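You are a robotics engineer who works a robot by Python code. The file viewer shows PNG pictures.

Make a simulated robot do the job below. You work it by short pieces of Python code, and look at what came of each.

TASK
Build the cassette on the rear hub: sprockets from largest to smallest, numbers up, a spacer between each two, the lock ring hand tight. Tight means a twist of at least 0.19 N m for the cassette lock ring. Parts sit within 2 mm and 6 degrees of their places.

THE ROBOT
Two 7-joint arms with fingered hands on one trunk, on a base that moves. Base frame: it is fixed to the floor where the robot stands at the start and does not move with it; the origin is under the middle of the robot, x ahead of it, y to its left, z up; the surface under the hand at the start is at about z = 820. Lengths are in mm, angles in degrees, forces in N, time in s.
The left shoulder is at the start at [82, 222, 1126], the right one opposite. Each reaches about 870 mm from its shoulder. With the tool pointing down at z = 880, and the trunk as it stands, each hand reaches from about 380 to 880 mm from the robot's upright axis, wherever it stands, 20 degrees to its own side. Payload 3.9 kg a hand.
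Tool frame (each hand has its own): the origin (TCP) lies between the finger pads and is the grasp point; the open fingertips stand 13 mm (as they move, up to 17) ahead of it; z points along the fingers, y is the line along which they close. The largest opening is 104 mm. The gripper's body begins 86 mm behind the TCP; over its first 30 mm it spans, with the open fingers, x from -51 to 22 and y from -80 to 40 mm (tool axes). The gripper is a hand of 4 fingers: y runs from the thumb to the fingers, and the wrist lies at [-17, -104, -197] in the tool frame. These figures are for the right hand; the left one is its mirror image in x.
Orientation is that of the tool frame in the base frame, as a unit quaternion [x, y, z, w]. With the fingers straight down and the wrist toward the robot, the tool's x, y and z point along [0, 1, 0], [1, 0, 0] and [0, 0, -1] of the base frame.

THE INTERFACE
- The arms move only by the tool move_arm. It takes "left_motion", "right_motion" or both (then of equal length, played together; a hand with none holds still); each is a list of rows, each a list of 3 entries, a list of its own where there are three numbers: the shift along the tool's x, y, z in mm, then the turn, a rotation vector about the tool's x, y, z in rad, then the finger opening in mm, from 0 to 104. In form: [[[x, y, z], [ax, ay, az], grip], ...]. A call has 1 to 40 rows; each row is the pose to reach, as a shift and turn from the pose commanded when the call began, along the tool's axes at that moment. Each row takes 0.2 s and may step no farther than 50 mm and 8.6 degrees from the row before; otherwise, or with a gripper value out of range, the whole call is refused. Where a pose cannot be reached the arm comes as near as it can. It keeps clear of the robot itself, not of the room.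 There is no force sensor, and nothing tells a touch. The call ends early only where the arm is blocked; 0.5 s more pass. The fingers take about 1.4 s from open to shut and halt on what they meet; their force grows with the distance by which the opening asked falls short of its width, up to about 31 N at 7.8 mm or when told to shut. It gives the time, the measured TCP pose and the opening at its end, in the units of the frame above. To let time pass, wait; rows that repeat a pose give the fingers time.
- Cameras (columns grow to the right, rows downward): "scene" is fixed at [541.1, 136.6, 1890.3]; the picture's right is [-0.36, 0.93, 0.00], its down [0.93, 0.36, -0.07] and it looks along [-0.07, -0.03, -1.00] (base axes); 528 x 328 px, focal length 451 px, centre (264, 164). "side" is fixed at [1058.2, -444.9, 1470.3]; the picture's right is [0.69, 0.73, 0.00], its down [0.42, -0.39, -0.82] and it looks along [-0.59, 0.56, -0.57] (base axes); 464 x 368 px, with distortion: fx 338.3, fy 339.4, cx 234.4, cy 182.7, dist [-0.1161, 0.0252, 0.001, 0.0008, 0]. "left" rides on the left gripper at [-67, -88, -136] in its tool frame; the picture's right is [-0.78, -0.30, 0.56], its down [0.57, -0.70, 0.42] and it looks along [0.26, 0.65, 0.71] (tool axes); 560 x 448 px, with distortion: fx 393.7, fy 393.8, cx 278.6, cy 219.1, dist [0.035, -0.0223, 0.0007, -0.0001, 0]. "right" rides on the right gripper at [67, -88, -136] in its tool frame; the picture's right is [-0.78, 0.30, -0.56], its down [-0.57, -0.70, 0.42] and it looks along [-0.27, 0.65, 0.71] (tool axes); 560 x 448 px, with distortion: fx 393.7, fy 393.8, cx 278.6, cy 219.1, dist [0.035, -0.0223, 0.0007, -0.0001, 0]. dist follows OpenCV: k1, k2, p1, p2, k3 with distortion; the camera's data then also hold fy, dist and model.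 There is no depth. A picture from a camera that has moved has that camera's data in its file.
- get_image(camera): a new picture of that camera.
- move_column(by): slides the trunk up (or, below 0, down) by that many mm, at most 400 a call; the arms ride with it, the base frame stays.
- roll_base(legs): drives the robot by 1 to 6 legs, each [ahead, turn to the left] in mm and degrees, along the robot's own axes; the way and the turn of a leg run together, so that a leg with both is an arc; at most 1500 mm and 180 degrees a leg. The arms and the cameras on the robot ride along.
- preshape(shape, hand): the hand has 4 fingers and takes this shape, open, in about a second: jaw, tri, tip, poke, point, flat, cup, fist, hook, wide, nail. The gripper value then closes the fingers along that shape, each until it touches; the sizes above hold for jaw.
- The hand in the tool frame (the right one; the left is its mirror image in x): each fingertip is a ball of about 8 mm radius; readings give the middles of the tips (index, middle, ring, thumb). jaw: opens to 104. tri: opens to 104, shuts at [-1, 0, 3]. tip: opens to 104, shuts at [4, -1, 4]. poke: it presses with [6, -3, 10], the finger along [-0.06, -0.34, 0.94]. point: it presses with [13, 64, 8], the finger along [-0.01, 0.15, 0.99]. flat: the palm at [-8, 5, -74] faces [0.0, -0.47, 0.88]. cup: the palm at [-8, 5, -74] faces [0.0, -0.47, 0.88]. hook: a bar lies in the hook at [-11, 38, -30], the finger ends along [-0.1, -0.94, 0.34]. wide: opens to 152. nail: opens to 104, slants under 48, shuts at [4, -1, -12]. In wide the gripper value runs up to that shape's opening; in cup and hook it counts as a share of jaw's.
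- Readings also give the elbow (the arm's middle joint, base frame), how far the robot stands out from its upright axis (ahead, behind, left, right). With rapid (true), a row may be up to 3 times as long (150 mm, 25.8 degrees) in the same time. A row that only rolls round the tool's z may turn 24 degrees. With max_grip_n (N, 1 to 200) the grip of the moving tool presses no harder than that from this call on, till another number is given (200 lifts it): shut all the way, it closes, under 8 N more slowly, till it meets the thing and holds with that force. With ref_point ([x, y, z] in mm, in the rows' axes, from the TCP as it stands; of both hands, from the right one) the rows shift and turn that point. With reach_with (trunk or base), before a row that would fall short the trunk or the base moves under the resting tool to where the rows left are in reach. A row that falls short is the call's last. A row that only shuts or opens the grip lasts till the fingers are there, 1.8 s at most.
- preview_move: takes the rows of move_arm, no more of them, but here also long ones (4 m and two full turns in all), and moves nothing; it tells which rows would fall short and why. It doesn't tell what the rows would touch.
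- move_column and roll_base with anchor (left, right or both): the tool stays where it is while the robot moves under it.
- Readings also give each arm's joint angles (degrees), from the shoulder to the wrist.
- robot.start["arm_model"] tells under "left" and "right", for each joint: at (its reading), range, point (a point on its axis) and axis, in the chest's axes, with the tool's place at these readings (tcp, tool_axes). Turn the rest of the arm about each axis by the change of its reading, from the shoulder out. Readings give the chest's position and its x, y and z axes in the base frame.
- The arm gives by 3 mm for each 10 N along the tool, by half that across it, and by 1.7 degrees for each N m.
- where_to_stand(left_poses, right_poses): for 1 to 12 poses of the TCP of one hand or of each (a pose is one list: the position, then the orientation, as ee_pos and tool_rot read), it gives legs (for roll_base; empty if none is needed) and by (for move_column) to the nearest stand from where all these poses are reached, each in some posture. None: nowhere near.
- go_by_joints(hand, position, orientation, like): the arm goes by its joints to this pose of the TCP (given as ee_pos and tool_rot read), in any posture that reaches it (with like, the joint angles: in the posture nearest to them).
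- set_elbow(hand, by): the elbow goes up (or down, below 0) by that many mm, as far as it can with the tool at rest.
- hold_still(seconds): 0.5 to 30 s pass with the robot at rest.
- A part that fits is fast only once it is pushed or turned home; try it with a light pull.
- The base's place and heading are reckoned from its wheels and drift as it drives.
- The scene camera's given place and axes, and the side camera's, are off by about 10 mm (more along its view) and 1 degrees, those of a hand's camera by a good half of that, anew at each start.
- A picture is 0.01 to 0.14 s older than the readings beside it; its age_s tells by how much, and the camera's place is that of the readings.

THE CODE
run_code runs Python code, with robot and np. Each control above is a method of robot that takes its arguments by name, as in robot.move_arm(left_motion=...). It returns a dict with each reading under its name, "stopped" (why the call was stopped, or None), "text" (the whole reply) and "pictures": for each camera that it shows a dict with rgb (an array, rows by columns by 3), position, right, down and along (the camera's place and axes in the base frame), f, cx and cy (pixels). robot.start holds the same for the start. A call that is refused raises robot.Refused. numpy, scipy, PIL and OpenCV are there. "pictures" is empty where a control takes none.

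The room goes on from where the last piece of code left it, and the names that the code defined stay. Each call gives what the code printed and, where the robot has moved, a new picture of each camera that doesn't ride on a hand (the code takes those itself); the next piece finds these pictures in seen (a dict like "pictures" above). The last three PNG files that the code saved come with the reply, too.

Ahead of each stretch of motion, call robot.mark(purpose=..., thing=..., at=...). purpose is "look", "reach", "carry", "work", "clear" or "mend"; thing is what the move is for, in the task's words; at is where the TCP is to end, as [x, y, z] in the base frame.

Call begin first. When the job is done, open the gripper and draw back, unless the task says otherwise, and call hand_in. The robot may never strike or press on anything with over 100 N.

Request:
begin()

```text
The code runs in /workdir/runs/start0.
time_s: 0.0
left_ee_pos: [494.2, 313.0, 1123.4]
left_tool_rot: [0.707, 0.707, 0.0, 0.0]
left_grip_width: 104.0
left_shape: jaw
left_fingertips: [[-12.2, 59.2, 2.4], [11.0, 60.3, 4.4], [35.1, 59.5, 0.3], [0.8, -59.7, 1.1]]
left_joint angles: [35.2, 58.7, 9.7, 128.3, 64.3, -115.0, 38.4]
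left_elbow: [228.3, 453.1, 1031.9]
right_ee_pos: [502.9, -55.0, 1175.5]
right_tool_rot: [0.707, 0.707, 0.0, 0.001]
right_grip_width: 103.5
right_shape: jaw
right_fingertips: [[12.5, 59.5, 2.5], [-10.8, 60.1, 4.3], [-35.9, 59.6, 0.3], [0.0, -60.0, 1.0]]
right_joint angles: [94.2, 58.9, -46.2, 100.7, -102.7, 102.2, -121.8]
right_elbow: [318.2, -374.0, 1231.0]
trunk travel left (down, up): [-575.0, 365.0]
robot x, y, heading: [-0.8, 1.1, -0.0]
stands out: [580.0, 235.0, 536.0, 449.0]
chest position: [-0.1, 0.1, 1122.6]
chest axes: [[1.0, 0.0, -0.0002], [0.0, 1.0, -0.0001], [0.0002, 0.0001, 1.0]]
at 0 s; pictures: scene, side
```

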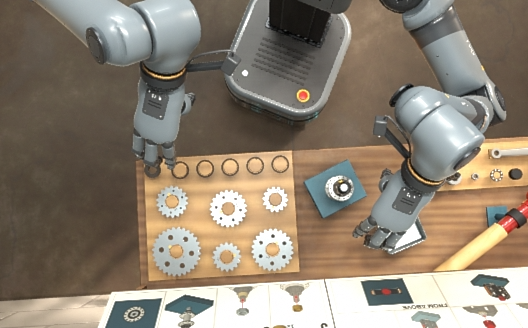

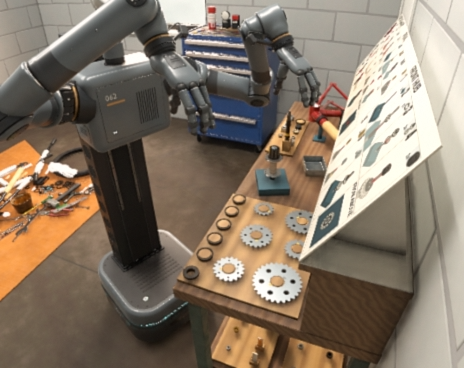

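```python
import numpy as np, cv2
from PIL import Image
print(robot.start.keys())
print(robot.start["arm_model"])
P={}
for c in ["scene","side","left","right"]:
    r=robot.get_image(camera=c)
    P[c]=r["pictures"][c]
    print(c,{k:v for k,v in P[c].items() if k!='rgb'})
def save(a,name,s=1):
    im=Image.fromarray(a); 
    if s!=1: im=im.resize((int(im.width*s),int(im.height*s)),Image.LANCZOS)
    im.save(name)
save(P['scene']['rgb'],'scene.png',3)
save(P['left']['rgb'],'left.png',2)
save(P['right']['rgb'],'right.png',2)
print(r['text'])
```

```text
dict_keys(['stopped', 'text', 'time_s', 'left_ee_pos', 'left_tool_rot', 'left_grip_width', 'left_shape', 'left_fingertips', 'left_joint angles', 'left_elbow', 'right_ee_pos', 'right_tool_rot', 'right_grip_width', 'right_shape', 'right_fingertips', 'right_joint angles', 'right_elbow', 'trunk travel left (down, up)', 'robot x, y, heading', 'stands out', 'chest position', 'chest axes', 'pictures', 'arm_model'])
{'left': {'at': [35.24, 58.7, 9.74, 128.34, 64.34, -115.02, 38.42], 'range': [[-66.0, 170.0], [-23.0, 147.0], [-147.0, 147.0], [2.0, 144.0], [-164.0, 164.0], [-115.0, 115.0], [-172.0, 172.0]], 'point': [[69.8, 153.5, 0.1], [81.6, 221.9, 3.7], [119.1, 292.5, -30.0], [228.6, 455.0, -88.7], [286.5, 411.3, -2.0], [389.5, 329.0, 198.4], [422.6, 329.0, 154.5]], 'axis': [[0.0001, -0.9553, -0.2956], [0.8167, -0.1705, 0.5513], [-0.4321, -0.814, 0.3883], [0.5152, -0.5762, -0.6345], [-0.3125, 0.563, -0.7651], [-0.4963, -0.7835, -0.3739], [-0.6017, 0.0, 0.7987]], 'slides': [False, False, False, False, False, False, False], 'tcp': [493.9, 312.2, 1.8], 'tool_axes': [[0.0, 1.0, -0.0001], [1.0, 0.0, -0.0001], [-0.0001, -0.0001, -1.0]]}, 'right': {'at': [94.17, 58.93, -46.23, 100.67, -102.66, 102.16, -121.76], 'range': [[-66.0, 170.0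], [-23.0, 147.0], [-147.0, 147.0], [2.0, 144.0], [-164.0, 164.0], [-115.0, 115.0], [-172.0, 172.0]], 'point': [[69.8, -153.6, 0.1], [90.3, -216.6, 21.1], [154.8, -270.4, 42.7], [318.2, -374.2, 108.9], [373.4, -297.7, 171.3], [397.4, -72.7, 250.6], [430.5, -72.7, 206.6]], 'axis': [[-0.0001, -0.9554, 0.2955], [0.0728, -0.2947, -0.9528], [0.7441, -0.6201, 0.2487], [-0.512, -0.2901, 0.8085], [0.284, 0.8311, 0.4781], [-0.6788, 0.5264, -0.5119], [0.6021, 0.0, -0.7984]], 'slides': [False, False, False, False, False, False, False], 'tcp': [501.9, -55.9, 54.1], 'tool_axes': [[0.0, 1.0, 0.0], [1.0, 0.0, 0.0004], [0.0004, 0.0, -1.0]]}}
scene {'position': array([ 541.1,  136.6, 1890.3]), 'right': array([-0.3632,  0.9317,  0.    ]), 'down': array([ 0.9293,  0.3623, -0.0711]), 'along': array([-0.0663, -0.0258, -0.9975]), 'f': 450.6, 'cx': 264.0, 'cy': 164.0, 'age_s': 0.088}
side {'position': array([1058.2, -444.9, 1470.3]), 'right': array([0.6865, 0.7271, 0.    ]), 'down': array([ 0.418 , -0.3947, -0.8182]), 'along': array([-0.595 ,  0.5617, -0.5749]), 'f': 338.3, 'cx': 234.4, 'cy': 182.7, 'fy': 339.4, 'dist': array([-0.1161,  0.0252,  0.001 ,  0.0008,  0.    ]), 'model': 'radial', 'age_s': 0.104}
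left {'position': array([ 404.8,  245.3, 1260.4]), 'right': array([-0.2971, -0.7744, -0.5585]), 'down': array([-0.7001,  0.5744, -0.4241]), 'along': array([ 0.6493,  0.265 , -0.713 ]), 'f': 393.7, 'cx': 278.6, 'cy': 219.1, 'fy': 393.8, 'dist': array([ 0.035 , -0.0223,  0.0007, -0.0001,  0.    ]), 'model': 'radial', 'age_s': 0.087}
right {'position': array([ 413.5,   11.7, 1312.7]), 'right': array([ 0.2959, -0.7751,  0.5582]), 'down': array([-0.7019, -0.5728, -0.4233]), 'along': array([ 0.6479, -0.2666, -0.7136]), 'f': 393.7, 'cx': 278.6, 'cy': 219.1, 'fy': 393.8, 'dist': array([ 0.035 , -0.0223,  0.0007, -0.0001,  0.    ]), 'model': 'radial', 'age_s': 0.093}
taken
at 0 s; pictures: scene.png, left.png, right.png
```

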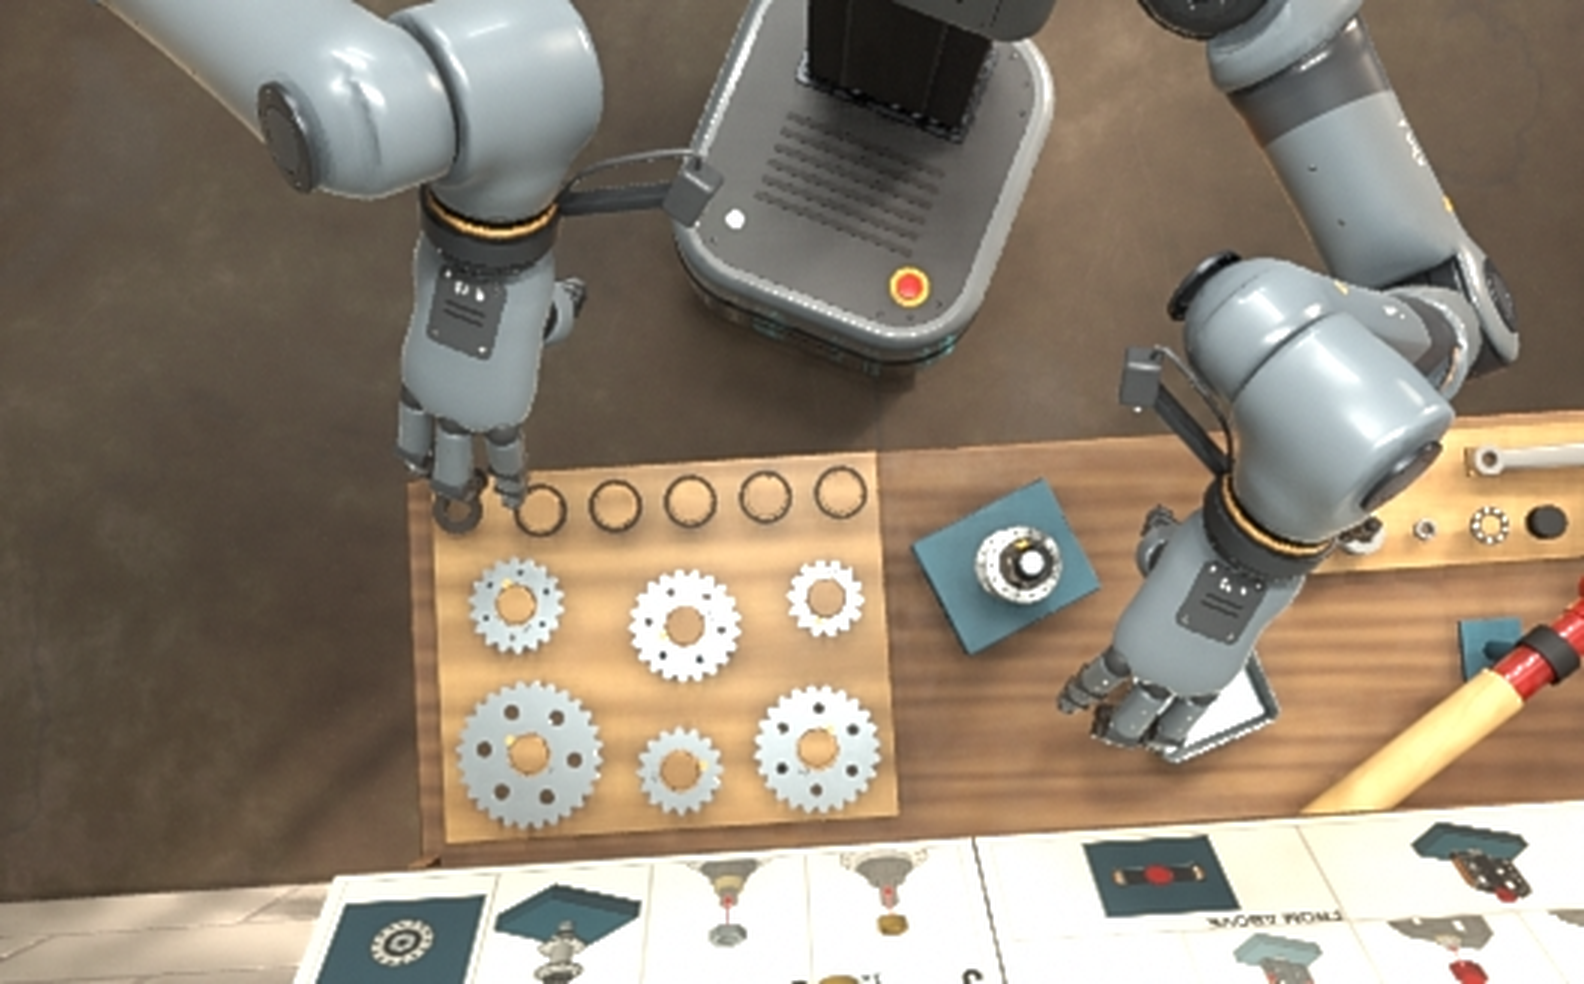

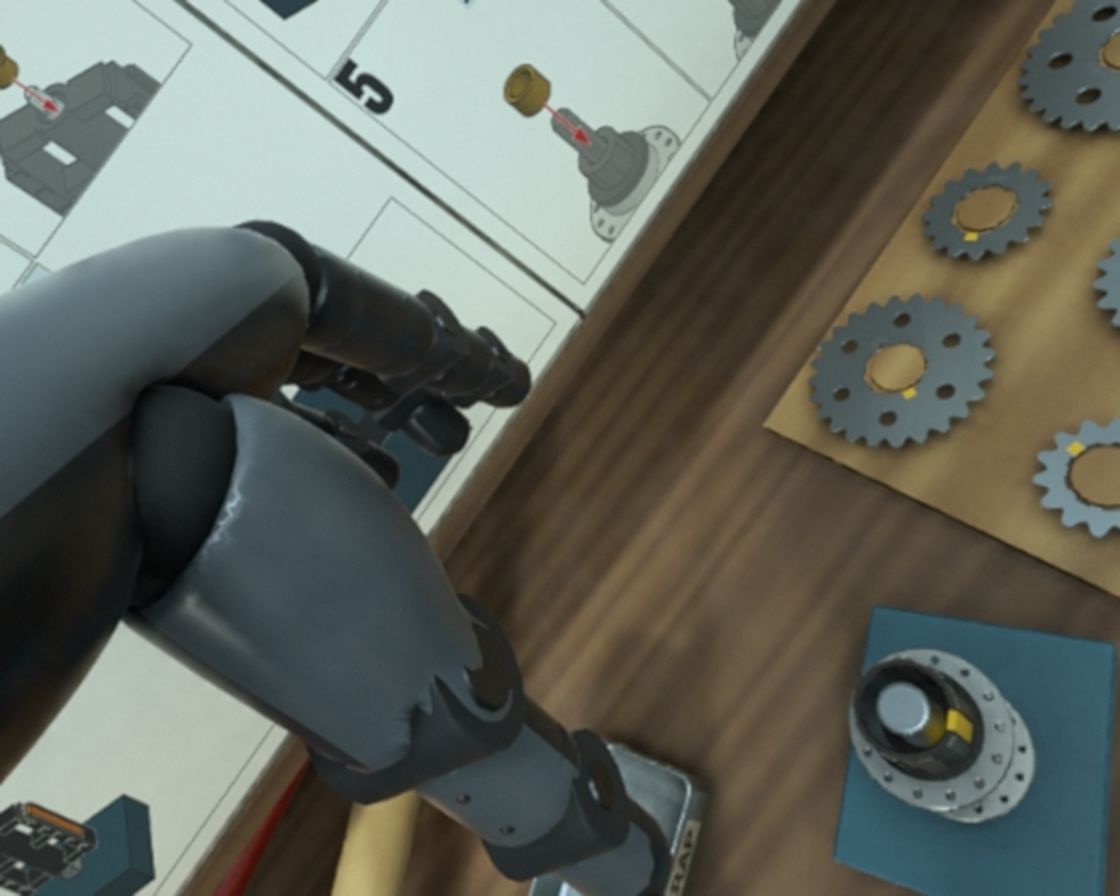

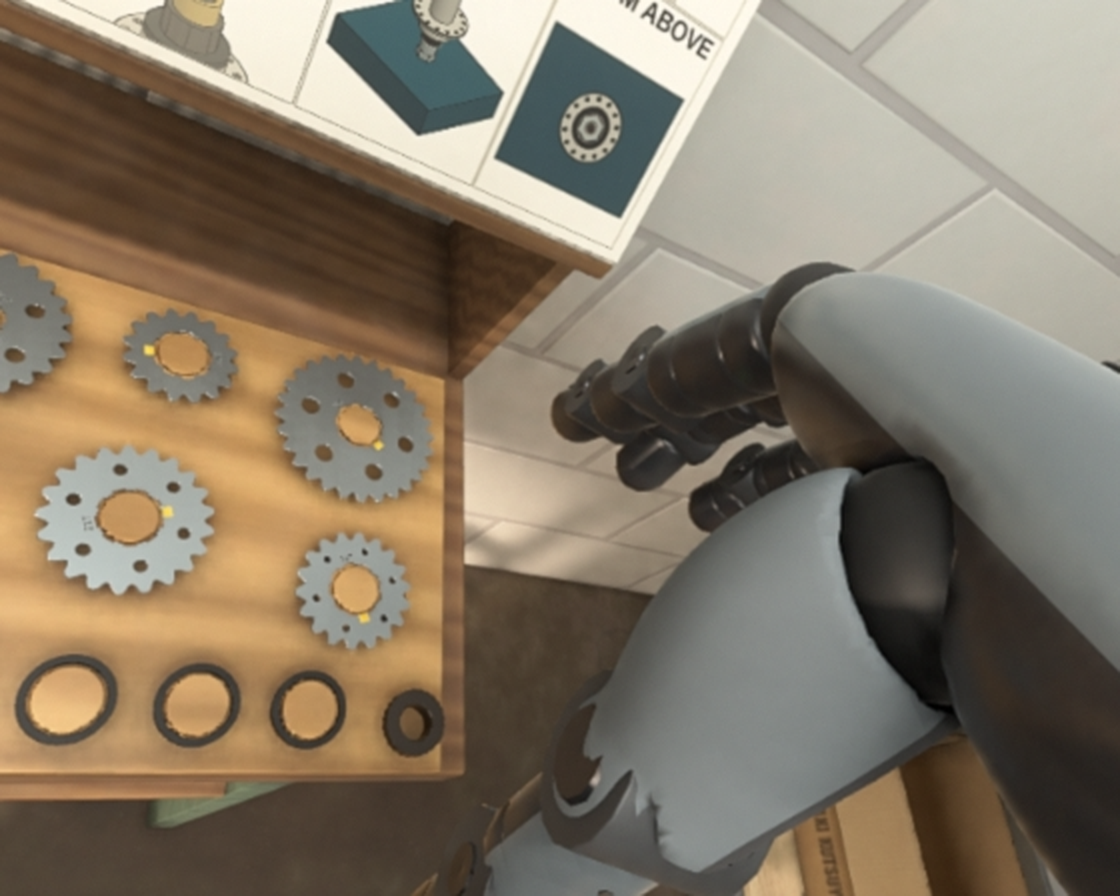

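```python
def crop(a,x0,y0,x1,y1,name,s):
    im=Image.fromarray(a[y0:y1,x0:x1]); im=im.resize((int(im.width*s),int(im.height*s)),Image.BICUBIC); im.save(name)
crop(P['side']['rgb'],160,110,350,330,'a.png',6)
crop(P['left']['rgb'],380,250,560,448,'b.png',6)
crop(P['right']['rgb'],0,110,250,400,'c.png',5)
```

```text
at 0 s; pictures: a.png, b.png, c.png
```

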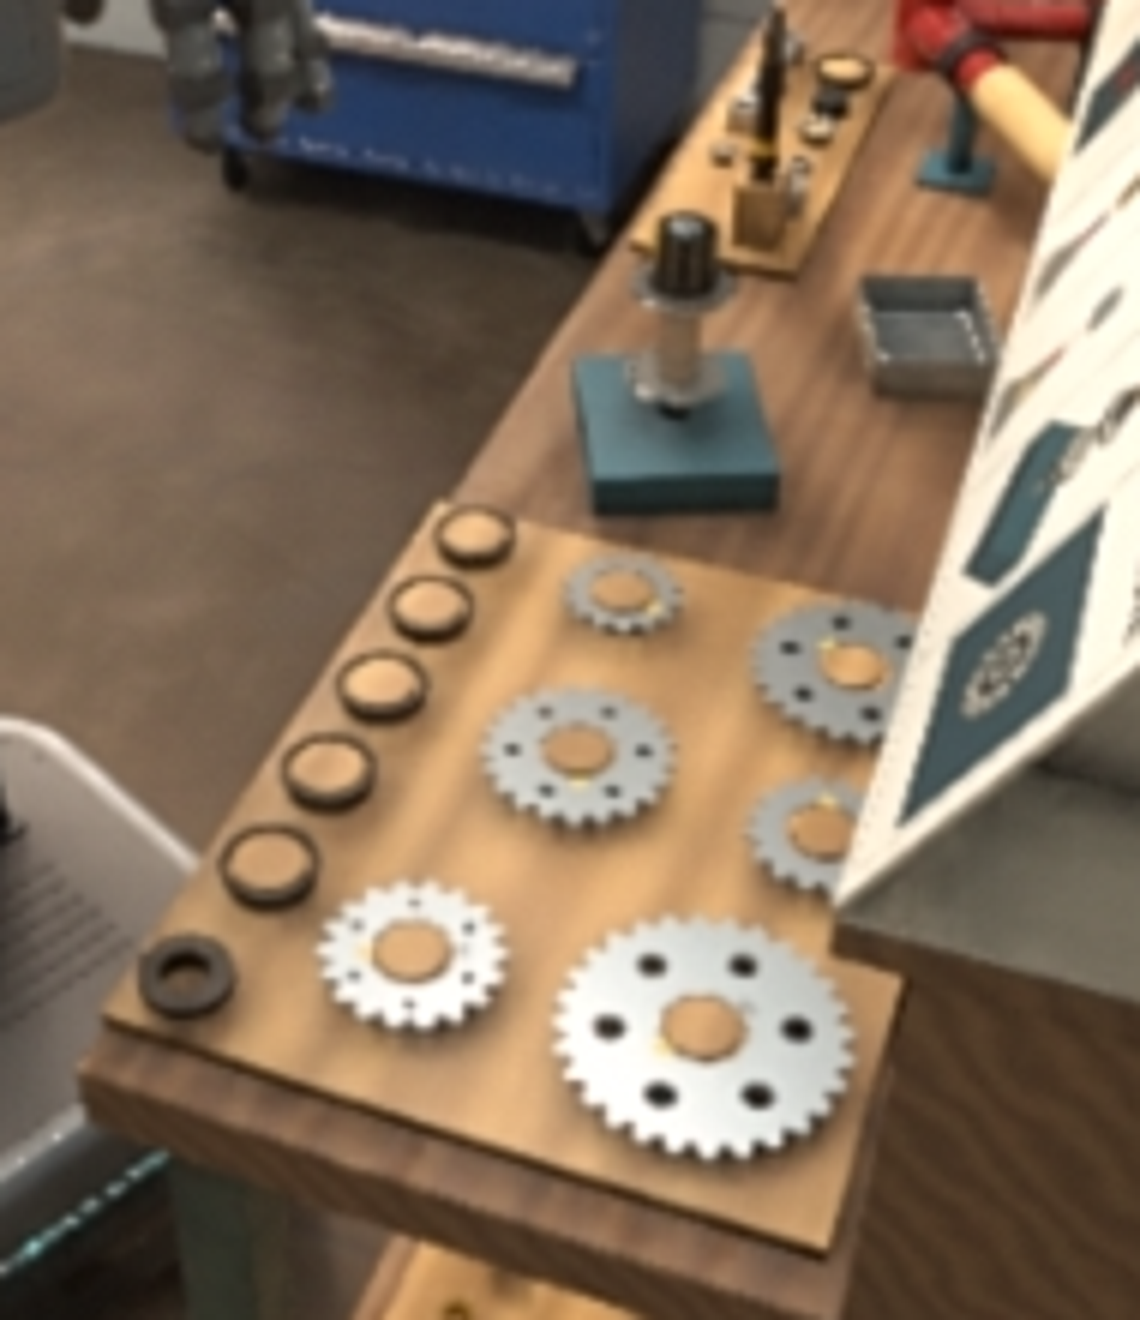

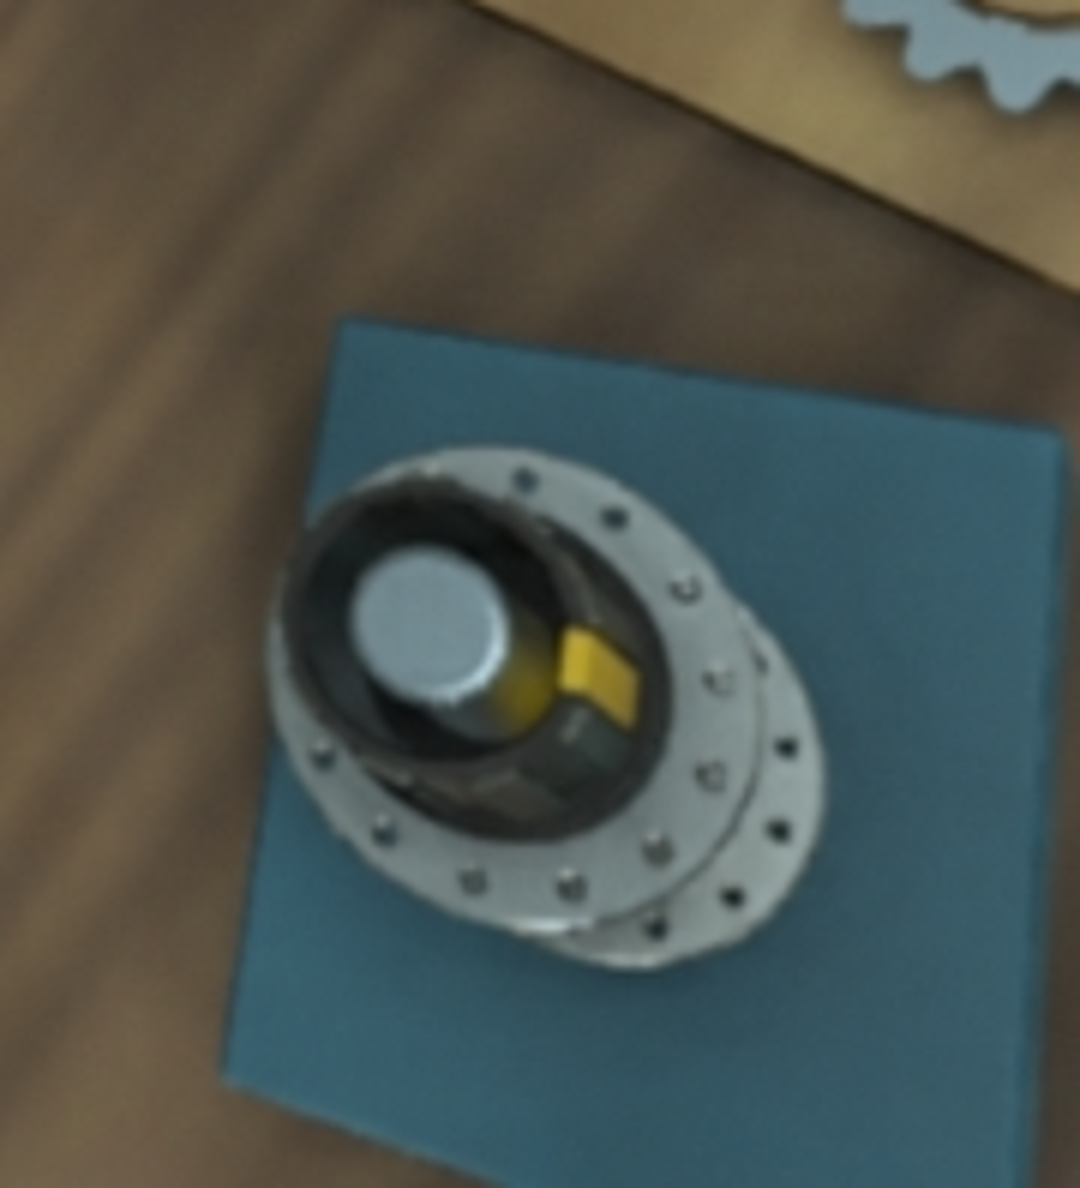

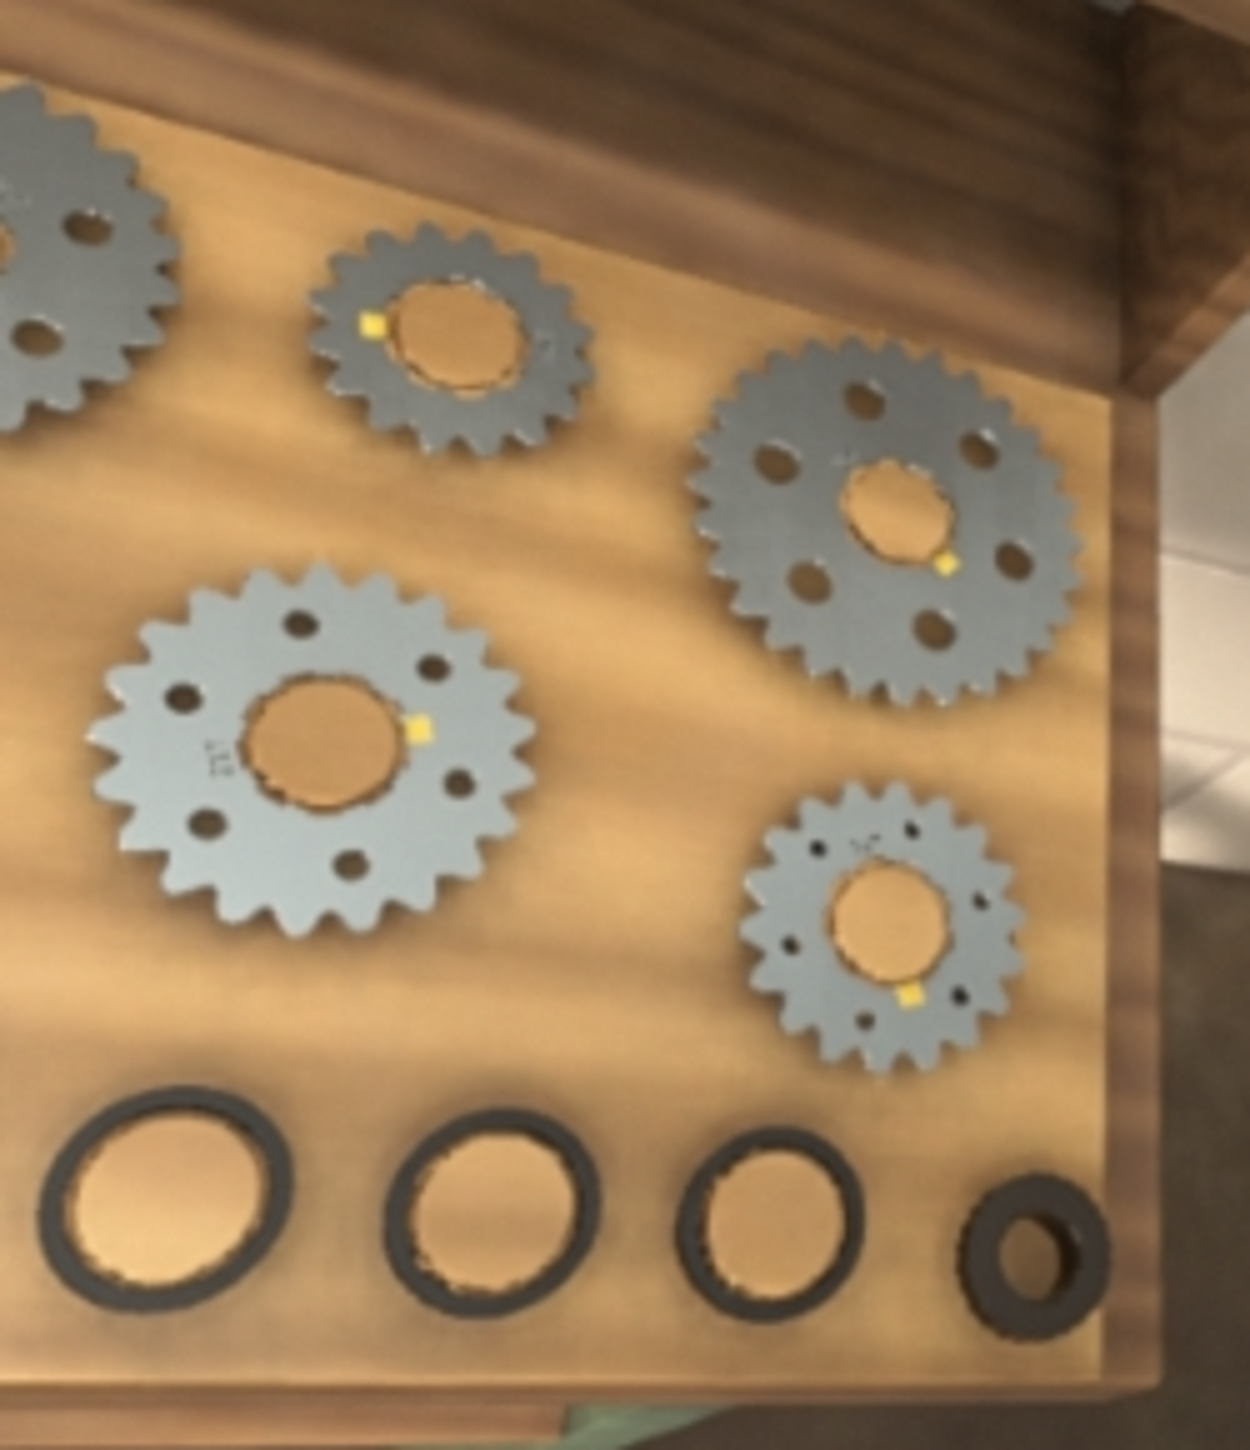

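```python
from scipy.spatial.transform import Rotation as Rot
from scipy.optimize import least_squares
def camR(c): return np.array([c['right'],c['down'],c['along']])
def Kd(c):
    return np.array([[c['f'],0,c['cx']],[0,c.get('fy',c['f']),c['cy']],[0,0,1.]]), np.array(c.get('dist',np.zeros(5)),float)
def proj(c,X):
    X=np.atleast_2d(np.array(X,float)); Y=(X-c['position'])@camR(c).T
    K,d=Kd(c); x=Y[:,0]/Y[:,2]; y=Y[:,1]/Y[:,2]; r2=x*x+y*y
    k=1+d[0]*r2+d[1]*r2*r2+d[4]*r2**3
    xd=x*k+2*d[2]*x*y+d[3]*(r2+2*x*x); yd=y*k+d[2]*(r2+2*y*y)+2*d[3]*x*y
    return np.c_[K[0,0]*xd+K[0,2],K[1,1]*yd+K[1,2]]
def ray(c,uv):
    K,d=Kd(c); uv=np.atleast_2d(np.array(uv,float))
    n=cv2.undistortPointsIter(uv.reshape(-1,1,2),K,d,None,None,(3,50,1e-9)).reshape(-1,2)
    v=np.c_[n,np.ones(len(n))]@np.linalg.inv(camR(c)).T
    return v/np.linalg.norm(v,axis=1)[:,None]
def onz(c,uv,z):
    v=ray(c,uv); t=(z-c['position'][2])/v[:,2]
    return c['position']+v*t[:,None]
def tri(obs):
    A=np.zeros((3,3));b=np.zeros(3)
    for c,uv in obs:
        v=ray(c,uv)[0];M=np.eye(3)-np.outer(v,v);A+=M;b+=M@c['position']
    X=np.linalg.solve(A,b)
    return X,[np.round(proj(c,X)[0]-uv,1) for c,uv in obs]
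def sc(x,y): return np.array([x/3-.5,y/3-.5])
def sd(x,y): return np.array([160+x/6-.5,110+y/6-.5])
def rt(x,y): return np.array([x/5-.5,110+y/5-.5])
def lf(x,y): return np.array([x/2-.5,y/2-.5])
def lb(x,y): return np.array([380+x/6-.5,250+y/6-.5])
OB={
'S1':dict(scene=sc(529,754),side=sd(704,1027),right=rt(897,511)),
'S2':dict(scene=sc(817,748),side=sd(853,667),left=lf(896,368)),
'S3':dict(scene=sc(685,625),side=sd(578,750),right=rt(322,741)),
'S4':dict(scene=sc(516,605),side=sd(412,950),right=rt(889,922)),
'S5':dict(scene=sc(680,770),side=sd(826,830),right=rt(458,336),left=lf(987,209)),
'S6':dict(scene=sc(826,598),side=sd(624,591)),
'R1':dict(scene=sc(540,510),side=sd(270,863),right=rt(772,1222)),
'R2':dict(scene=sc(616,505),side=sd(329,769),right=rt(494,1211)),
'R3':dict(scene=sc(690,501),side=sd(382,683),right=rt(167,1198)),
'R4':dict(scene=sc(766,497),side=sd(431,606)),
'R5':dict(scene=sc(840,492),side=sd(475,535)),
'L':dict(scene=sc(457,511),side=sd(186,970),right=rt(1036,1257)),
'axle':dict(scene=sc(1030,563),side=sd(686,226),left=lb(428,622)),
'b1':dict(scene=sc(445,843),side=sd(826,1248),right=rt(1110,402)),
'b2':dict(scene=sc(899,815),left=lf(765,427)),
'b3':dict(scene=sc(876,452),side=sd(441,503)),
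'b4':dict(side=sd(104,1015),right=rt(1102,1378)),
't1':dict(scene=sc(912,548),side=sd(594,484),left=lf(1114,645)),
't2':dict(scene=sc(971,655),side=sd(778,477),left=lf(874,607)),
't3':dict(scene=sc(1101,585),side=sd(748,353),left=lf(836,860)),
't4':dict(scene=sc(1042,479),side=sd(574,358)),
}
for k,o in OB.items():
    X,e=tri([(P[c],uv) for c,uv in o.items()]); print(k,X.round(1),e)
```

```text
S1 [745.4 -15.8 822.1] [array([-4.1,  3. ]), array([-1.7, -1.2]), array([-6.7,  0.8])]
S2 [661.6 193.  837.4] [array([-4. ,  4.9]), array([ 0. , -2.6]), array([5.8, 9.2])]
S3 [604.1  62.3 821.1] [array([-2.8,  1.7]), array([-0.7, -0.3]), array([-7.1,  0.6])]
S4 [638.1 -71.7 821.3] [array([-4.5,  1.2]), array([-0.6, -0.9]), array([-7.9,  0. ])]
S5 [716.2  98.3 835.8] [array([-5.1,  4.7]), array([-1.2, -2.7]), array([-0.8, -4. ]), array([ 6.1, 10.8])]
S6 [539.2 164.1 817.9] [array([0.3, 0.7]), array([-0.6, -0. ])]
R1 [560.2 -82.8 819.6] [array([-4.3,  0.5]), array([-0.4, -0.6]), array([-8.5, -0.4])]
R2 [534.2 -27.1 819.1] [array([-3.8,  0.6]), array([-0.4, -0.3]), array([-8.9, -0.4])]
R3 [508.5  28.5 819.2] [array([-2.8,  0.3]), array([-0.3,  0. ]), array([-8. , -0.7])]
R4 [479.9  89.  815. ] [array([-0.1, -0.2]), array([0.2, 0. ])]
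R5 [455.3 142.8 817.6] [array([-0., -0.]), array([0., 0.])]
L [ 583.8 -145.5  821.4] [array([-5. , -0.2]), array([-0. , -0.9]), array([-8.4, -1.1])]
axle [473.3 278.5 961.3] [array([-2.6,  3.3]), array([ 0.7, -1.2]), array([ 8.2, 12.3])]
b1 [837.  -53.4 810.8] [array([-4.5,  3.5]), array([-2.5, -1.6]), array([-6.2,  0.4])]
b2 [667.5 269.5 875.7] [array([-0.1, -0. ]), array([-0.2,  0.1])]
b3 [413.6 158.  807.9] [array([-0.1, -0.2]), array([0.1, 0. ])]
b4 [ 574.4 -185.5  814.5] [array([-1.6, -0. ]), array([-1.3, -2.7])]
t1 [486.  204.2 840.8] [array([-3.8,  2.4]), array([ 1. , -1.2]), array([ 5.2, 11.4])]
t2 [548.8 277.6 843.6] [array([-3.5,  3.7]), array([ 0.7, -1.6]), array([ 5.9, 10. ])]
t3 [461.  355.2 843.1] [array([-2.1,  3.7]), array([-0. , -0.8]), array([ 5.1, 10. ])]
t4 [389.1 286.6 832.9] [array([-0.1, -0.1]), array([0.1, 0. ])]
at 0 s; pictures: none, as the robot has not moved
```

```python
def rt2(x,y): return np.array([x/2-.5,y/2-.5])
OB['post']=dict(scene=sc(335,877),side=sd(835,905),right=rt2(613,260))
OB['b2']=dict(scene=sc(899,815),left=lf(765,427))
OB['k1']=dict(side=sd(660,1048),right=rt(946,564),scene=sc(510,739))
OB['k3']=dict(side=sd(580,783),right=rt(419,730))
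OB['k4']=dict(side=sd(363,952),right=rt(910,995))
OB['k5']=dict(side=sd(827,802),right=rt(372,325),left=lf(971,237))
OB['k2']=dict(side=sd(828,644),left=lf(908,393))
OB['k6']=dict(side=sd(655,607),left=lf(1075,449))
OB['h1']=dict(scene=sc(512,712),side=sd(609,1026),right=rt(934,630))
OB['h2']=dict(scene=sc(484,749),side=sd(660,1095),right=rt(1013,561))
OB['h3']=dict(scene=sc(501,792),side=sd(758,1096),right=rt(979,451))
OB['h4']=dict(scene=sc(546,796),side=sd(797,1028),right=rt(864,401))
OB['h5']=dict(scene=sc(573,759),side=sd(743,965),right=rt(776,464))
OB['h6']=dict(scene=sc(557,718),side=sd(652,964),right=rt(809,582))
def adj(c,p):
    d=dict(c); R=Rot.from_rotvec(np.radians(p[3:6])).as_matrix()
    d['position']=c['position']+p[:3]
    for k in ('right','down','along'): d[k]=R@c[k]
    return d
cams=['scene','side','left','right']; keys=list(OB)
X0=np.array([tri([(P[c],uv) for c,uv in OB[k].items()])[0] for k in keys])
def res(p):
    C={c:adj(P[c],p[6*i:6*i+6]) for i,c in enumerate(cams)}
    X=p[24:].reshape(-1,3); r=[]
    for k,x in zip(keys,X):
        for c,uv in OB[k].items(): r+=list((proj(C[c],x)[0]-uv)/0.4)
    for i,c in enumerate(cams):
        s=1 if i<2 else .55
        r+=list(p[6*i:6*i+3]/(7*s))+list(p[6*i+3:6*i+6]/(.7*s))
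    zs=np.array([X[keys.index(k)][2] for k in ['S1','S2','S3','S4','S5','S6','k1','k2','k3','k4','k5','k6','h1','h2','h3','h4','h5','h6']]); r+=list((zs-zs.mean())/.5)
    zs=np.array([X[keys.index(k)][2] for k in ['b1','b2','b3','b4']]); r+=list((zs-zs.mean())/.5)
    zs=np.array([X[keys.index(k)][2] for k in ['t1','t2','t3','t4']]); r+=list((zs-zs.mean())/.5)
    return np.array(r)
s=least_squares(res,np.r_[np.zeros(24),X0.ravel()],loss='soft_l1')
print(s.cost); print(s.x[:24].reshape(4,6).round(2))
C0={c:adj(P[c],s.x[6*i:6*i+6]) for i,c in enumerate(cams)}
X=dict(zip(keys,s.x[24:].reshape(-1,3)))
for k in keys: print(k,X[k].round(1),[np.round(proj(C0[c],X[k])[0]-uv,1) for c,uv in OB[k].items()])
for i in range(1,7):
    d=X[f'k{i}']-X[f'S{i}']; print(i,np.degrees(np.arctan2(d[1],d[0])).round(1),np.hypot(*d[:2]).round(1))
k=onz(C0['left'],lb(572,660),X['axle'][2]-3)[0]-X['axle']; print(k,np.degrees(np.arctan2(k[1],k[0])))
print(onz(C0['scene'],[sc(335,877),sc(1584,800)],X['post'][2]))
```

```text
23.38014879206339
[[ 5.700e+00  9.000e-02  3.314e+01 -5.800e-01 -3.200e-01  2.300e-01]
 [-6.270e+00  3.620e+00  2.990e+00 -1.100e-01  1.700e-01 -2.600e-01]
 [-5.090e+00 -2.100e+00 -2.540e+00  3.000e-02  4.300e-01 -1.000e-01]
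 [ 5.460e+00  8.700e-01 -8.000e-01 -5.000e-02 -4.800e-01  1.000e-02]]
S1 [751.4 -21.5 839.9] [array([0.1, 0.3]), array([ 0., -0.]), array([0. , 0.2])]
S2 [663.  189.4 839.9] [array([0.1, 0.3]), array([ 0.2, -0.1]), array([0.2, 0.1])]
S3 [611.   55.6 839.8] [array([0. , 0.2]), array([ 0.1, -0.1]), array([0. , 0.1])]
S4 [645.1 -76.9 839.9] [array([-0.1, -0.2]), array([0.2, 0.2]), array([-0.1, -0. ])]
S5 [719.   94.2 840.1] [array([-0.2,  0.2]), array([-0.5,  0.3]), array([-0.1,  0.4]), array([-0.3, -0. ])]
S6 [549.5 152.5 839.8] [array([0. , 0.1]), array([-0.1, -0. ])]
R1 [568.  -87.6 839.3] [array([0., 0.]), array([ 0., -0.]), array([0., 0.])]
R2 [542.4 -32.9 839.3] [array([-0.4,  0.1]), array([-0.1, -0. ]), array([-0.1, -0. ])]
R3 [516.7  22.  839.2] [array([-0. , -0.1]), array([-0.1,  0.1]), array([-0. , -0.1])]
R4 [491.5  77.7 838.5] [array([-0. , -0.1]), array([0.1, 0. ])]
R5 [466.1 131.8 839.1] [array([0., 0.]), array([-0., -0.])]
L [ 590.9 -149.7  840.5] [array([ 0.2, -1. ]), array([0.1, 0.1]), array([ 0.1, -0.1])]
axle [473.1 275.8 965.4] [array([0.1, 0. ]), array([0., 0.]), array([ 0., -0.])]
b1 [842.2 -59.  829. ] [array([ 0.3, -0.2]), array([-0.1,  0.3]), array([ 0.1, -0.2])]
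b2 [688.2 269.5 828.9] [array([ 0. , -0.2]), array([-0.1, -0.1])]
b3 [424.4 147.1 828.9] [array([0. , 0.1]), array([-0.1, -0. ])]
b4 [ 577.5 -182.6  828.9] [array([-0.2, -0. ]), array([-0. , -0.1])]
t1 [485.1 200.3 847.6] [array([-0., -1.]), array([ 0.1, -0.3]), array([-0.1, -0.1])]
t2 [549.3 274.2 847.8] [array([-0.4, -0.1]), array([ 0.4, -0.1]), array([-0. ,  0.1])]
t3 [460.4 351.2 847.8] [array([0. , 0.3]), array([-0.8,  0.3]), array([-0.,  0.])]
t4 [397.8 277.7 847.8] [array([ 0. , -0.1]), array([0.2, 0.3])]
post [ 836.9  -83.1 1025. ] [array([0. , 0.1]), array([-0., -0.]), array([0., 0.])]
k1 [746.  -40.9 839.8] [array([ 0.1, -0.1]), array([-0.1,  0.1]), array([-0.2,  0.1])]
k3 [625.1  41.1 839.7] [array([-0.2, -0.2]), array([ 0. , -0.1])]
k4 [631.5 -90.9 839.8] [array([ 0.2, -0.2]), array([0.1, 0.1])]
k5 [708.8 110.8 839.7] [array([ 0.2, -0.2]), array([ 0. , -0.2]), array([ 0.2, -0. ])]
k2 [645.1 193.6 839.9] [array([0.3, 0.1]), array([0.1, 0. ])]
k6 [569.  154.  839.9] [array([-0. ,  0.1]), array([-0.,  0.])]
h1 [725.5 -47.7 839.9] [array([-0.2, -0. ]), array([0., 0.]), array([-0.1, -0. ])]
h2 [760.5 -57.  839.7] [array([-0., -0.]), array([ 0.1, -0.2]), array([0.1, 0. ])]
h3 [786.6 -31.5 839.7] [array([ 0. , -0.1]), array([-0.1, -0.1]), array([ 0.1, -0.1])]
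h4 [776.9   3.5 839.9] [array([0.1, 0.3]), array([-0.1,  0. ]), array([0. , 0.1])]
h5 [741.9  12.7 839.9] [array([0.2, 0.2]), array([-0.2,  0.1]), array([0.1, 0. ])]
h6 [716.3 -12.4 839.8] [array([-0.1, -0.2]), array([ 0.1, -0. ]), array([-0. , -0.1])]
1 -105.6 20.1
2 166.6 18.4
3 -45.9 20.1
4 -134.0 19.6
5 121.4 19.5
6 4.4 19.6
[ -9.33444891 -10.47324997  -3.        ] -131.70952465419023
[[ 836.84936347  -83.19915984 1025.03067053]
 [ 489.82547316  656.96143577 1025.03067053]]
at 0 s; pictures: none, as the robot has not moved
```

```python
AM=robot.start['arm_model']
def fk(side,q,allp=False):
    m=AM[side]; R=np.eye(3); t=np.zeros(3); pts=[]
    for i in range(7):
        a=np.array(m['axis'][i]); a=a/np.linalg.norm(a); p=np.array(m['point'][i])
        pts.append(R@p+t)
        Ri=Rot.from_rotvec(a*np.radians(q[i]-m['at'][i])).as_matrix()
        t=t+R@(p-Ri@p); R=R@Ri
    out=(R@np.array(m['tcp'])+t, R@np.array(m['tool_axes']).T)
    return (out+(pts,)) if allp else out
def Ryaw(psi):
    c,s=np.cos(np.radians(psi)),np.sin(np.radians(psi))
    return np.array([[-s,c,0],[c,s,0],[0,0,-1.]]).T
def ik(side,p,R,q0,chest=np.array([0,0,1122.6]),w=0.02):
    rg=np.array(AM[side]['range']); q0=np.clip(q0,rg[:,0]+1.01,rg[:,1]-1.01)
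    def f(q):
        pp,RR=fk(side,q)
        return np.r_[pp+chest-p,Rot.from_matrix(RR@R.T).as_rotvec()*300,w*(q-q0)]
    s=least_squares(f,q0,bounds=(rg[:,0]+1,rg[:,1]-1),max_nfev=40)
    return s.x,np.linalg.norm(s.fun[:6])
import time
t0=time.time()
def yawrange(side,p,start,chest):
    q,e=ik(side,p,Ryaw(start),np.array(AM[side]['at']),chest)
    q,e=ik(side,p,Ryaw(start),q,chest)
    out=[]
    for sg in (-1,1):
        qq=q.copy(); last=None
        for d in range(0,200,10):
            qq,e=ik(side,p,Ryaw(start+sg*d),qq,chest)
            if e>1.5: break
            last=start+sg*d
        out.append(last)
    return out,q.round()
for side in ('left','right'):
    for k in ['axle','S1','S2','S3','S5','S6','R1','R5','L']:
        print(side,k,yawrange(side,X[k],0 if side=='left' else 20,np.array([0,0,1122.6])))
print(time.time()-t0)
```

```text
left axle ([-190, 130], array([  8.,  52.,   1., 142.,  44., -98.,  40.]))
left S1 ([-50, 30], array([ 68.,  12., -58.,  52.,  33., -65.,  55.]))
left S2 ([-110, 120], array([ 34.,  36., -31.,  97.,  26., -76.,  41.]))
left S3 ([-150, 80], array([ 40.,  30., -47., 103.,  19., -85.,  59.]))
left S5 ([-80, 80], array([ 50.,  25., -41.,  77.,  24., -73.,  46.]))
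left S6 ([-190, 80], array([ 22.,  41., -35., 122.,  19., -85.,  52.]))
left R1 ([-150, 100], array([ 55.,  18., -64.,  96.,  21., -89.,  78.]))
left R5 ([-190, 70], array([ 14.,  45., -41., 137.,  12., -90.,  60.]))
left L ([-120, 60], array([ 62.,   7., -66.,  80.,  23., -85.,  78.]))
right axle ([-40, 60], array([  96.,    4.,  -66.,   70., -124.,   80., -115.]))
right S1 ([-40, 20], array([  73.,   26.,  -61.,   41., -111.,   49., -171.]))
right S2 ([-10, 30], array([  82.,    2.,  -64.,   36., -126.,   54., -146.]))
right S3 ([-80, 40], array([  72.,   34.,  -67.,   81., -127.,   60., -135.]))
right S5 ([-20, 20], array([  78.,   12.,  -61.,   36., -120.,   51., -159.]))
right S6 ([-70, 50], array([  77.,   22.,  -71.,   80., -132.,   67., -121.]))
right R1 ([-170, 40], array([  61.,   61.,  -64.,  102., -122.,   55., -139.]))
right R5 ([-170, 60], array([  75.,   27.,  -73.,  100., -136.,   75., -109.]))
right L ([-170, 30], array([  57.,   68.,  -61.,   98., -114.,   50., -151.]))
25.232378244400024
at 0 s; pictures: none, as the robot has not moved
```

```python
ST=robot.start
CMD={'left':[np.array([494.0,312.5,1124.0]),Ryaw(0)],'right':[np.array([502.3,-55.5,1176.0]),Ryaw(0)]}
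def row(side,p,R,g,base=None):
    p0,R0=base or CMD[side]
    return [list(map(float,R0.T@(np.array(p,float)-p0))),list(map(float,Rot.from_matrix(R0.T@R).as_rotvec())),float(g)]
r=robot.preview_move(left_motion=[row('left',[560,200,1050],Ryaw(0),104),row('left',[650,60,940],Ryaw(0),104),row('left',[751,-21,840],Ryaw(0),104)])
print(r)
q=np.array(AM['left']['at'])
ch=np.array([0,0,1122.6])
for p in np.linspace([494,312,1124],[751,-21,840],8):
    q,e=ik('left',p,Ryaw(0),q)
    pts=np.array(fk('left',q,True)[2])+ch
    print(p.round(),q.round(),round(e,1),pts[3].round(),pts[4].round(),pts[5].round(),pts[6].round())
```

```text
{'stopped': None, 'text': 'every row is in reach\nleft fingertips at the last pose, as now bent (base frame): [[810.0, -33.0, 837.0], [811.0, -10.0, 836.0], [811.0, 14.0, 840.0], [691.0, -21.0, 839.0]]', 'every row is in reach': '', 'left fingertips at the last pose, as now bent (base frame)': [[810.0, -33.0, 837.0], [811.0, -10.0, 836.0], [811.0, 14.0, 840.0], [691.0, -21.0, 839.0]], 'pictures': {}}
[ 494.  312. 1124.] [  35.   60.   10.  128.   65. -114.   39.] 0.0 [ 225.  459. 1037.] [ 284.  414. 1123.] [ 390.  329. 1321.] [ 423.  329. 1277.]
[ 531.  264. 1083.] [  37.   57.   -4.  127.   57. -108.   43.] 0.0 [ 242.  443. 1027.] [ 308.  387. 1100.] [ 426.  281. 1280.] [ 459.  281. 1236.]
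[ 567.  217. 1043.] [  41.   52.  -16.  123.   48. -103.   46.] 0.0 [ 265.  420. 1017.] [ 335.  355. 1077.] [ 463.  234. 1239.] [ 496.  234. 1196.]
[ 604.  169. 1002.] [ 45.  46. -27. 116.  41. -98.  49.] 0.0 [ 288.  390. 1007.] [ 362.  319. 1054.] [ 500.  186. 1199.] [ 533.  186. 1155.]
[641. 122. 962.] [ 49.  39. -36. 106.  35. -92.  51.] 0.0 [ 309.  354. 1001.] [ 387.  279. 1034.] [ 536.  139. 1158.] [ 570.  139. 1114.]
[678.  74. 921.] [ 53.  31. -42.  93.  30. -86.  52.] 0.0 [329. 312. 999.] [ 411.  237. 1018.] [ 573.   91. 1118.] [ 606.   91. 1074.]
[714.  27. 881.] [ 59.  22. -48.  76.  28. -77.  53.] 0.0 [ 345.  261. 1004.] [ 432.  188. 1007.] [ 610.   43. 1077.] [ 643.   43. 1033.]
[751. -21. 840.] [ 66.  10. -53.  51.  29. -66.  53.] 0.0 [ 356.  190. 1023.] [ 449.  128. 1007.] [ 647.   -4. 1037.] [680.  -4. 993.]
at 0 s; pictures: scene, side
```

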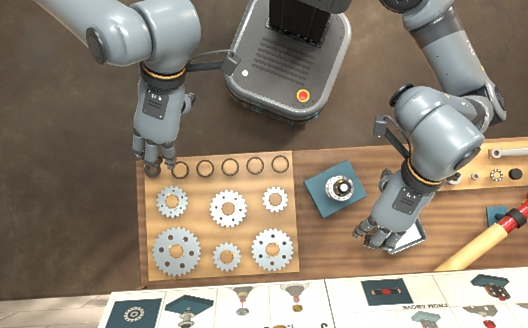

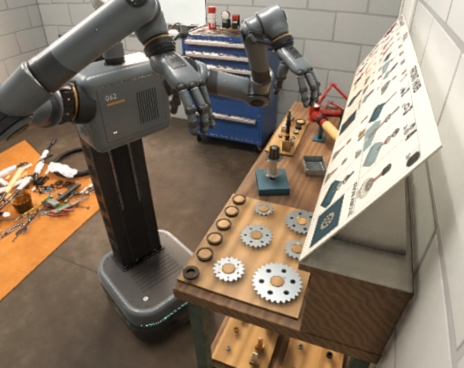

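```python
def rotm(a,t):
    K=np.array([[0,-a[2],a[1]],[a[2],0,-a[0]],[-a[1],a[0],0]]); return np.eye(3)+np.sin(t)*K+(1-np.cos(t))*K@K
AX={s:np.array(AM[s]['axis'])/np.linalg.norm(AM[s]['axis'],axis=1)[:,None] for s in AM}
PT={s:np.array(AM[s]['point']) for s in AM}
def fkj(side,q):
    m=AM[side]; R=np.eye(3); t=np.zeros(3); pts=[];ax=[]
    for i in range(7):
        a=AX[side][i]; p=PT[side][i]
        pts.append(R@p+t); ax.append(R@a)
        Ri=rotm(a,np.radians(q[i]-m['at'][i])); t=t+R@(p-Ri@p); R=R@Ri
    pp=R@np.array(m['tcp'])+t; pts=np.array(pts); ax=np.array(ax)
    J=np.r_[np.cross(ax,pp-pts).T,ax.T*300]*np.pi/180
    return pp,R@np.array(m['tool_axes']).T,J,pts
def ik2(side,p,R,q,n=40):
    rg=np.array(AM[side]['range']); q=np.array(q,float)
    for it in range(n):
        pp,RR,J,pts=fkj(side,q)
        e=np.r_[p-pp,Rot.from_matrix(R@RR.T).as_rotvec()*300]
        if np.linalg.norm(e)<.05: break
        W=np.ones(7)
        for _ in range(3):
            Jw=J*W; dq=W*(Jw.T@np.linalg.solve(Jw@Jw.T+.02*np.eye(6),e))
            dq*=min(1,15/np.abs(dq).max())
            bad=((q+dq<rg[:,0]+2)|(q+dq>rg[:,1]-2))&(W>0)
            if not bad.any(): break
            W[bad]=0
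        q=np.clip(q+dq,rg[:,0]+2,rg[:,1]-2)
    return q,np.linalg.norm(e)
def rel(p,th,a,hz=0):
    c,s=np.cos(np.radians(th)),np.sin(np.radians(th))
    return np.array([c*p[0]+s*p[1]-a,-s*p[0]+c*p[1],p[2]-1122.6-hz])
def yr(side,p,q0,start=0):
    q,e=ik2(side,p,Ryaw(start),q0,100); out=[]
    for sg in (-1,1):
        qq=q.copy(); last=None
        for d in range(0,200,5):
            qq,e=ik2(side,p,Ryaw(start+sg*d),qq)
            if e>1: break
            last=start+sg*d
        out.append(last)
    return out,q.round(),fkj(side,q)[3][3].round()
for q0 in (AM['right']['at'],[60,50,-40,100,60,-70,50],[40,45,30,110,-30,-85,-50]):
  print(q0)
  for a in (60,):
    for k in ['axle','S1','S2','S3','S4','S5','S6','R1','R5','L']:
        print(a,k,rel(X[k],25,a).round(),yr('right',rel(X[k],25,a),q0))
```

```text
[94.17, 58.93, -46.23, 100.67, -102.66, 102.16, -121.76]
60 axle [ 485.   50. -157.] ([-195, 55], array([  84.,   41.,  -64.,  108., -123.,   92.,  -99.]), array([ 366., -309.,   31.]))
60 S1 [ 612. -337. -283.] ([-165, 5], array([  46.,   81.,  -54.,   90., -107.,   45., -154.]), array([ 202., -487.,   -7.]))
60 S2 [ 621. -109. -283.] ([-135, 30], array([  63.,   55.,  -63.,   93., -130.,   65., -123.]), array([ 313., -398.,  -37.]))
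60 S3 [ 517. -208. -283.] ([-195, 30], array([  49.,   82.,  -56.,  118., -127.,   59., -121.]), array([ 206., -485.,    0.]))
60 S4 [ 492. -342. -283.] ([-195, 10], array([  36.,  104.,  -54.,  115., -108.,   35., -140.]), array([ 118., -503.,   69.]))
60 S5 [ 631. -219. -283.] ([-145, 20], array([  55.,   67.,  -57.,   92., -121.,   56., -137.]), array([ 264., -448.,  -29.]))
60 S6 [ 502.  -94. -283.] ([-195, 45], array([  60.,   63.,  -64.,  119., -135.,   74., -107.]), array([ 285., -430.,  -28.]))
60 R1 [ 418. -319. -283.] ([-195, 15], array([  34.,  116.,  -56.,  132., -118.,   31., -124.]), array([  83., -490.,  115.]))
60 R5 [ 418.  -78. -284.] ([-195, 55], array([  60.,   64.,  -67.,  134., -138.,   83.,  -95.]), array([ 283., -432.,  -28.]))
60 L [ 412. -385. -282.] ([-195, 5], array([  32.,  124.,  -65.,  124.,  -99.,   16., -148.]), array([  61., -478.,  139.]))
[60, 50, -40, 100, 60, -70, 50]
60 axle [ 485.   50. -157.] ([-115, 195], array([  67.,   33.,  -62.,  124.,   41., -106.,   90.]), array([ 357., -301.,  -66.]))
60 S1 [ 612. -337. -283.] ([-135, 135], array([ 28.,  74., -38., 108.,  49., -55.,  45.]), array([ 182., -485.,  -67.]))
60 S2 [ 621. -109. -283.] ([-115, 150], array([ 48.,  48., -58., 107.,  32., -74.,  67.]), array([ 289., -391., -111.]))
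60 S3 [ 517. -208. -283.] ([-95, 195], array([ 26.,  72., -46., 132.,  31., -69.,  68.]), array([ 176., -483.,  -81.]))
60 S4 [ 492. -342. -283.] ([-115, 195], array([ -4.,  98., -22., 131.,  43., -42.,  63.]), array([  92., -512.,   26.]))
60 S5 [ 631. -219. -283.] ([-125, 140], array([ 40.,  60., -49., 108.,  39., -66.,  57.]), array([ 243., -442.,  -96.]))
60 S6 [ 502.  -94. -283.] ([-80, 195], array([ 39.,  55., -60., 131.,  24., -84.,  78.]), array([ 248., -425., -121.]))
60 R1 [ 418. -319. -283.] ([-100, 195], array([ -9.,  -1.,   9., 141.,   7., -96.,  -8.]), array([  54., -223., -290.]))
60 R5 [ 418.  -78. -284.] ([-60, 195], array([  12.,   32.,  -49.,  139.,   -2., -100.,   59.]), array([ 150., -356., -246.]))
60 L [ 412. -385. -282.] ([-115, 195], array([-46.,  77.,  20., 138.,  45., -48.,  42.]), array([ -26., -498.,  -30.]))
[40, 45, 30, 110, -30, -85, -50]
60 axle [ 485.   50. -157.] ([None, None], array([  23.,   -6.,  -42.,  116.,  -19., -100.,   40.]), array([ 197., -163., -257.]))
60 S1 [ 612. -337. -283.] ([-165, 135], array([ 32.,  -8.,  28.,  99.,  -7., -88., -20.]), array([ 245., -181., -233.]))
60 S2 [ 621. -109. -283.] ([-90, 150], array([ 25., -15.,  -5.,  96., -19., -85.,  11.]), array([ 208., -136., -243.]))
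60 S3 [ 517. -208. -283.] ([-85, 195], array([  7., -16.,  -2., 122., -16., -91.,  -5.]), array([ 133., -142., -272.]))
60 S4 [ 492. -342. -283.] ([-115, 195], array([ 13., -11.,  23., 125.,  -2., -97., -22.]), array([ 160., -175., -273.]))
60 S5 [ 631. -219. -283.] ([-145, 140], array([ 30., -15.,  14.,  97., -15., -84.,  -7.]), array([ 228., -142., -234.]))
60 S6 [ 502.  -94. -283.] ([-65, 195], array([  2., -19., -22., 119., -28., -89.,   9.]), array([ 105., -117., -268.]))
60 R1 [ 418. -319. -283.] ([-100, 195], array([ -4., -11.,  12., 140.,   1., -98., -17.]), array([  79., -175., -286.]))
60 R5 [ 418.  -78. -284.] ([-60, 195], array([-17., -19., -39., 131., -37., -88.,  10.]), array([  19., -112., -264.]))
60 L [ 412. -385. -282.] ([-120, 195], array([   9.,  -14.,   33.,  135.,    4., -104.,  -32.]), array([ 136., -168., -278.]))
at 0 s; pictures: none, as the robot has not moved
```

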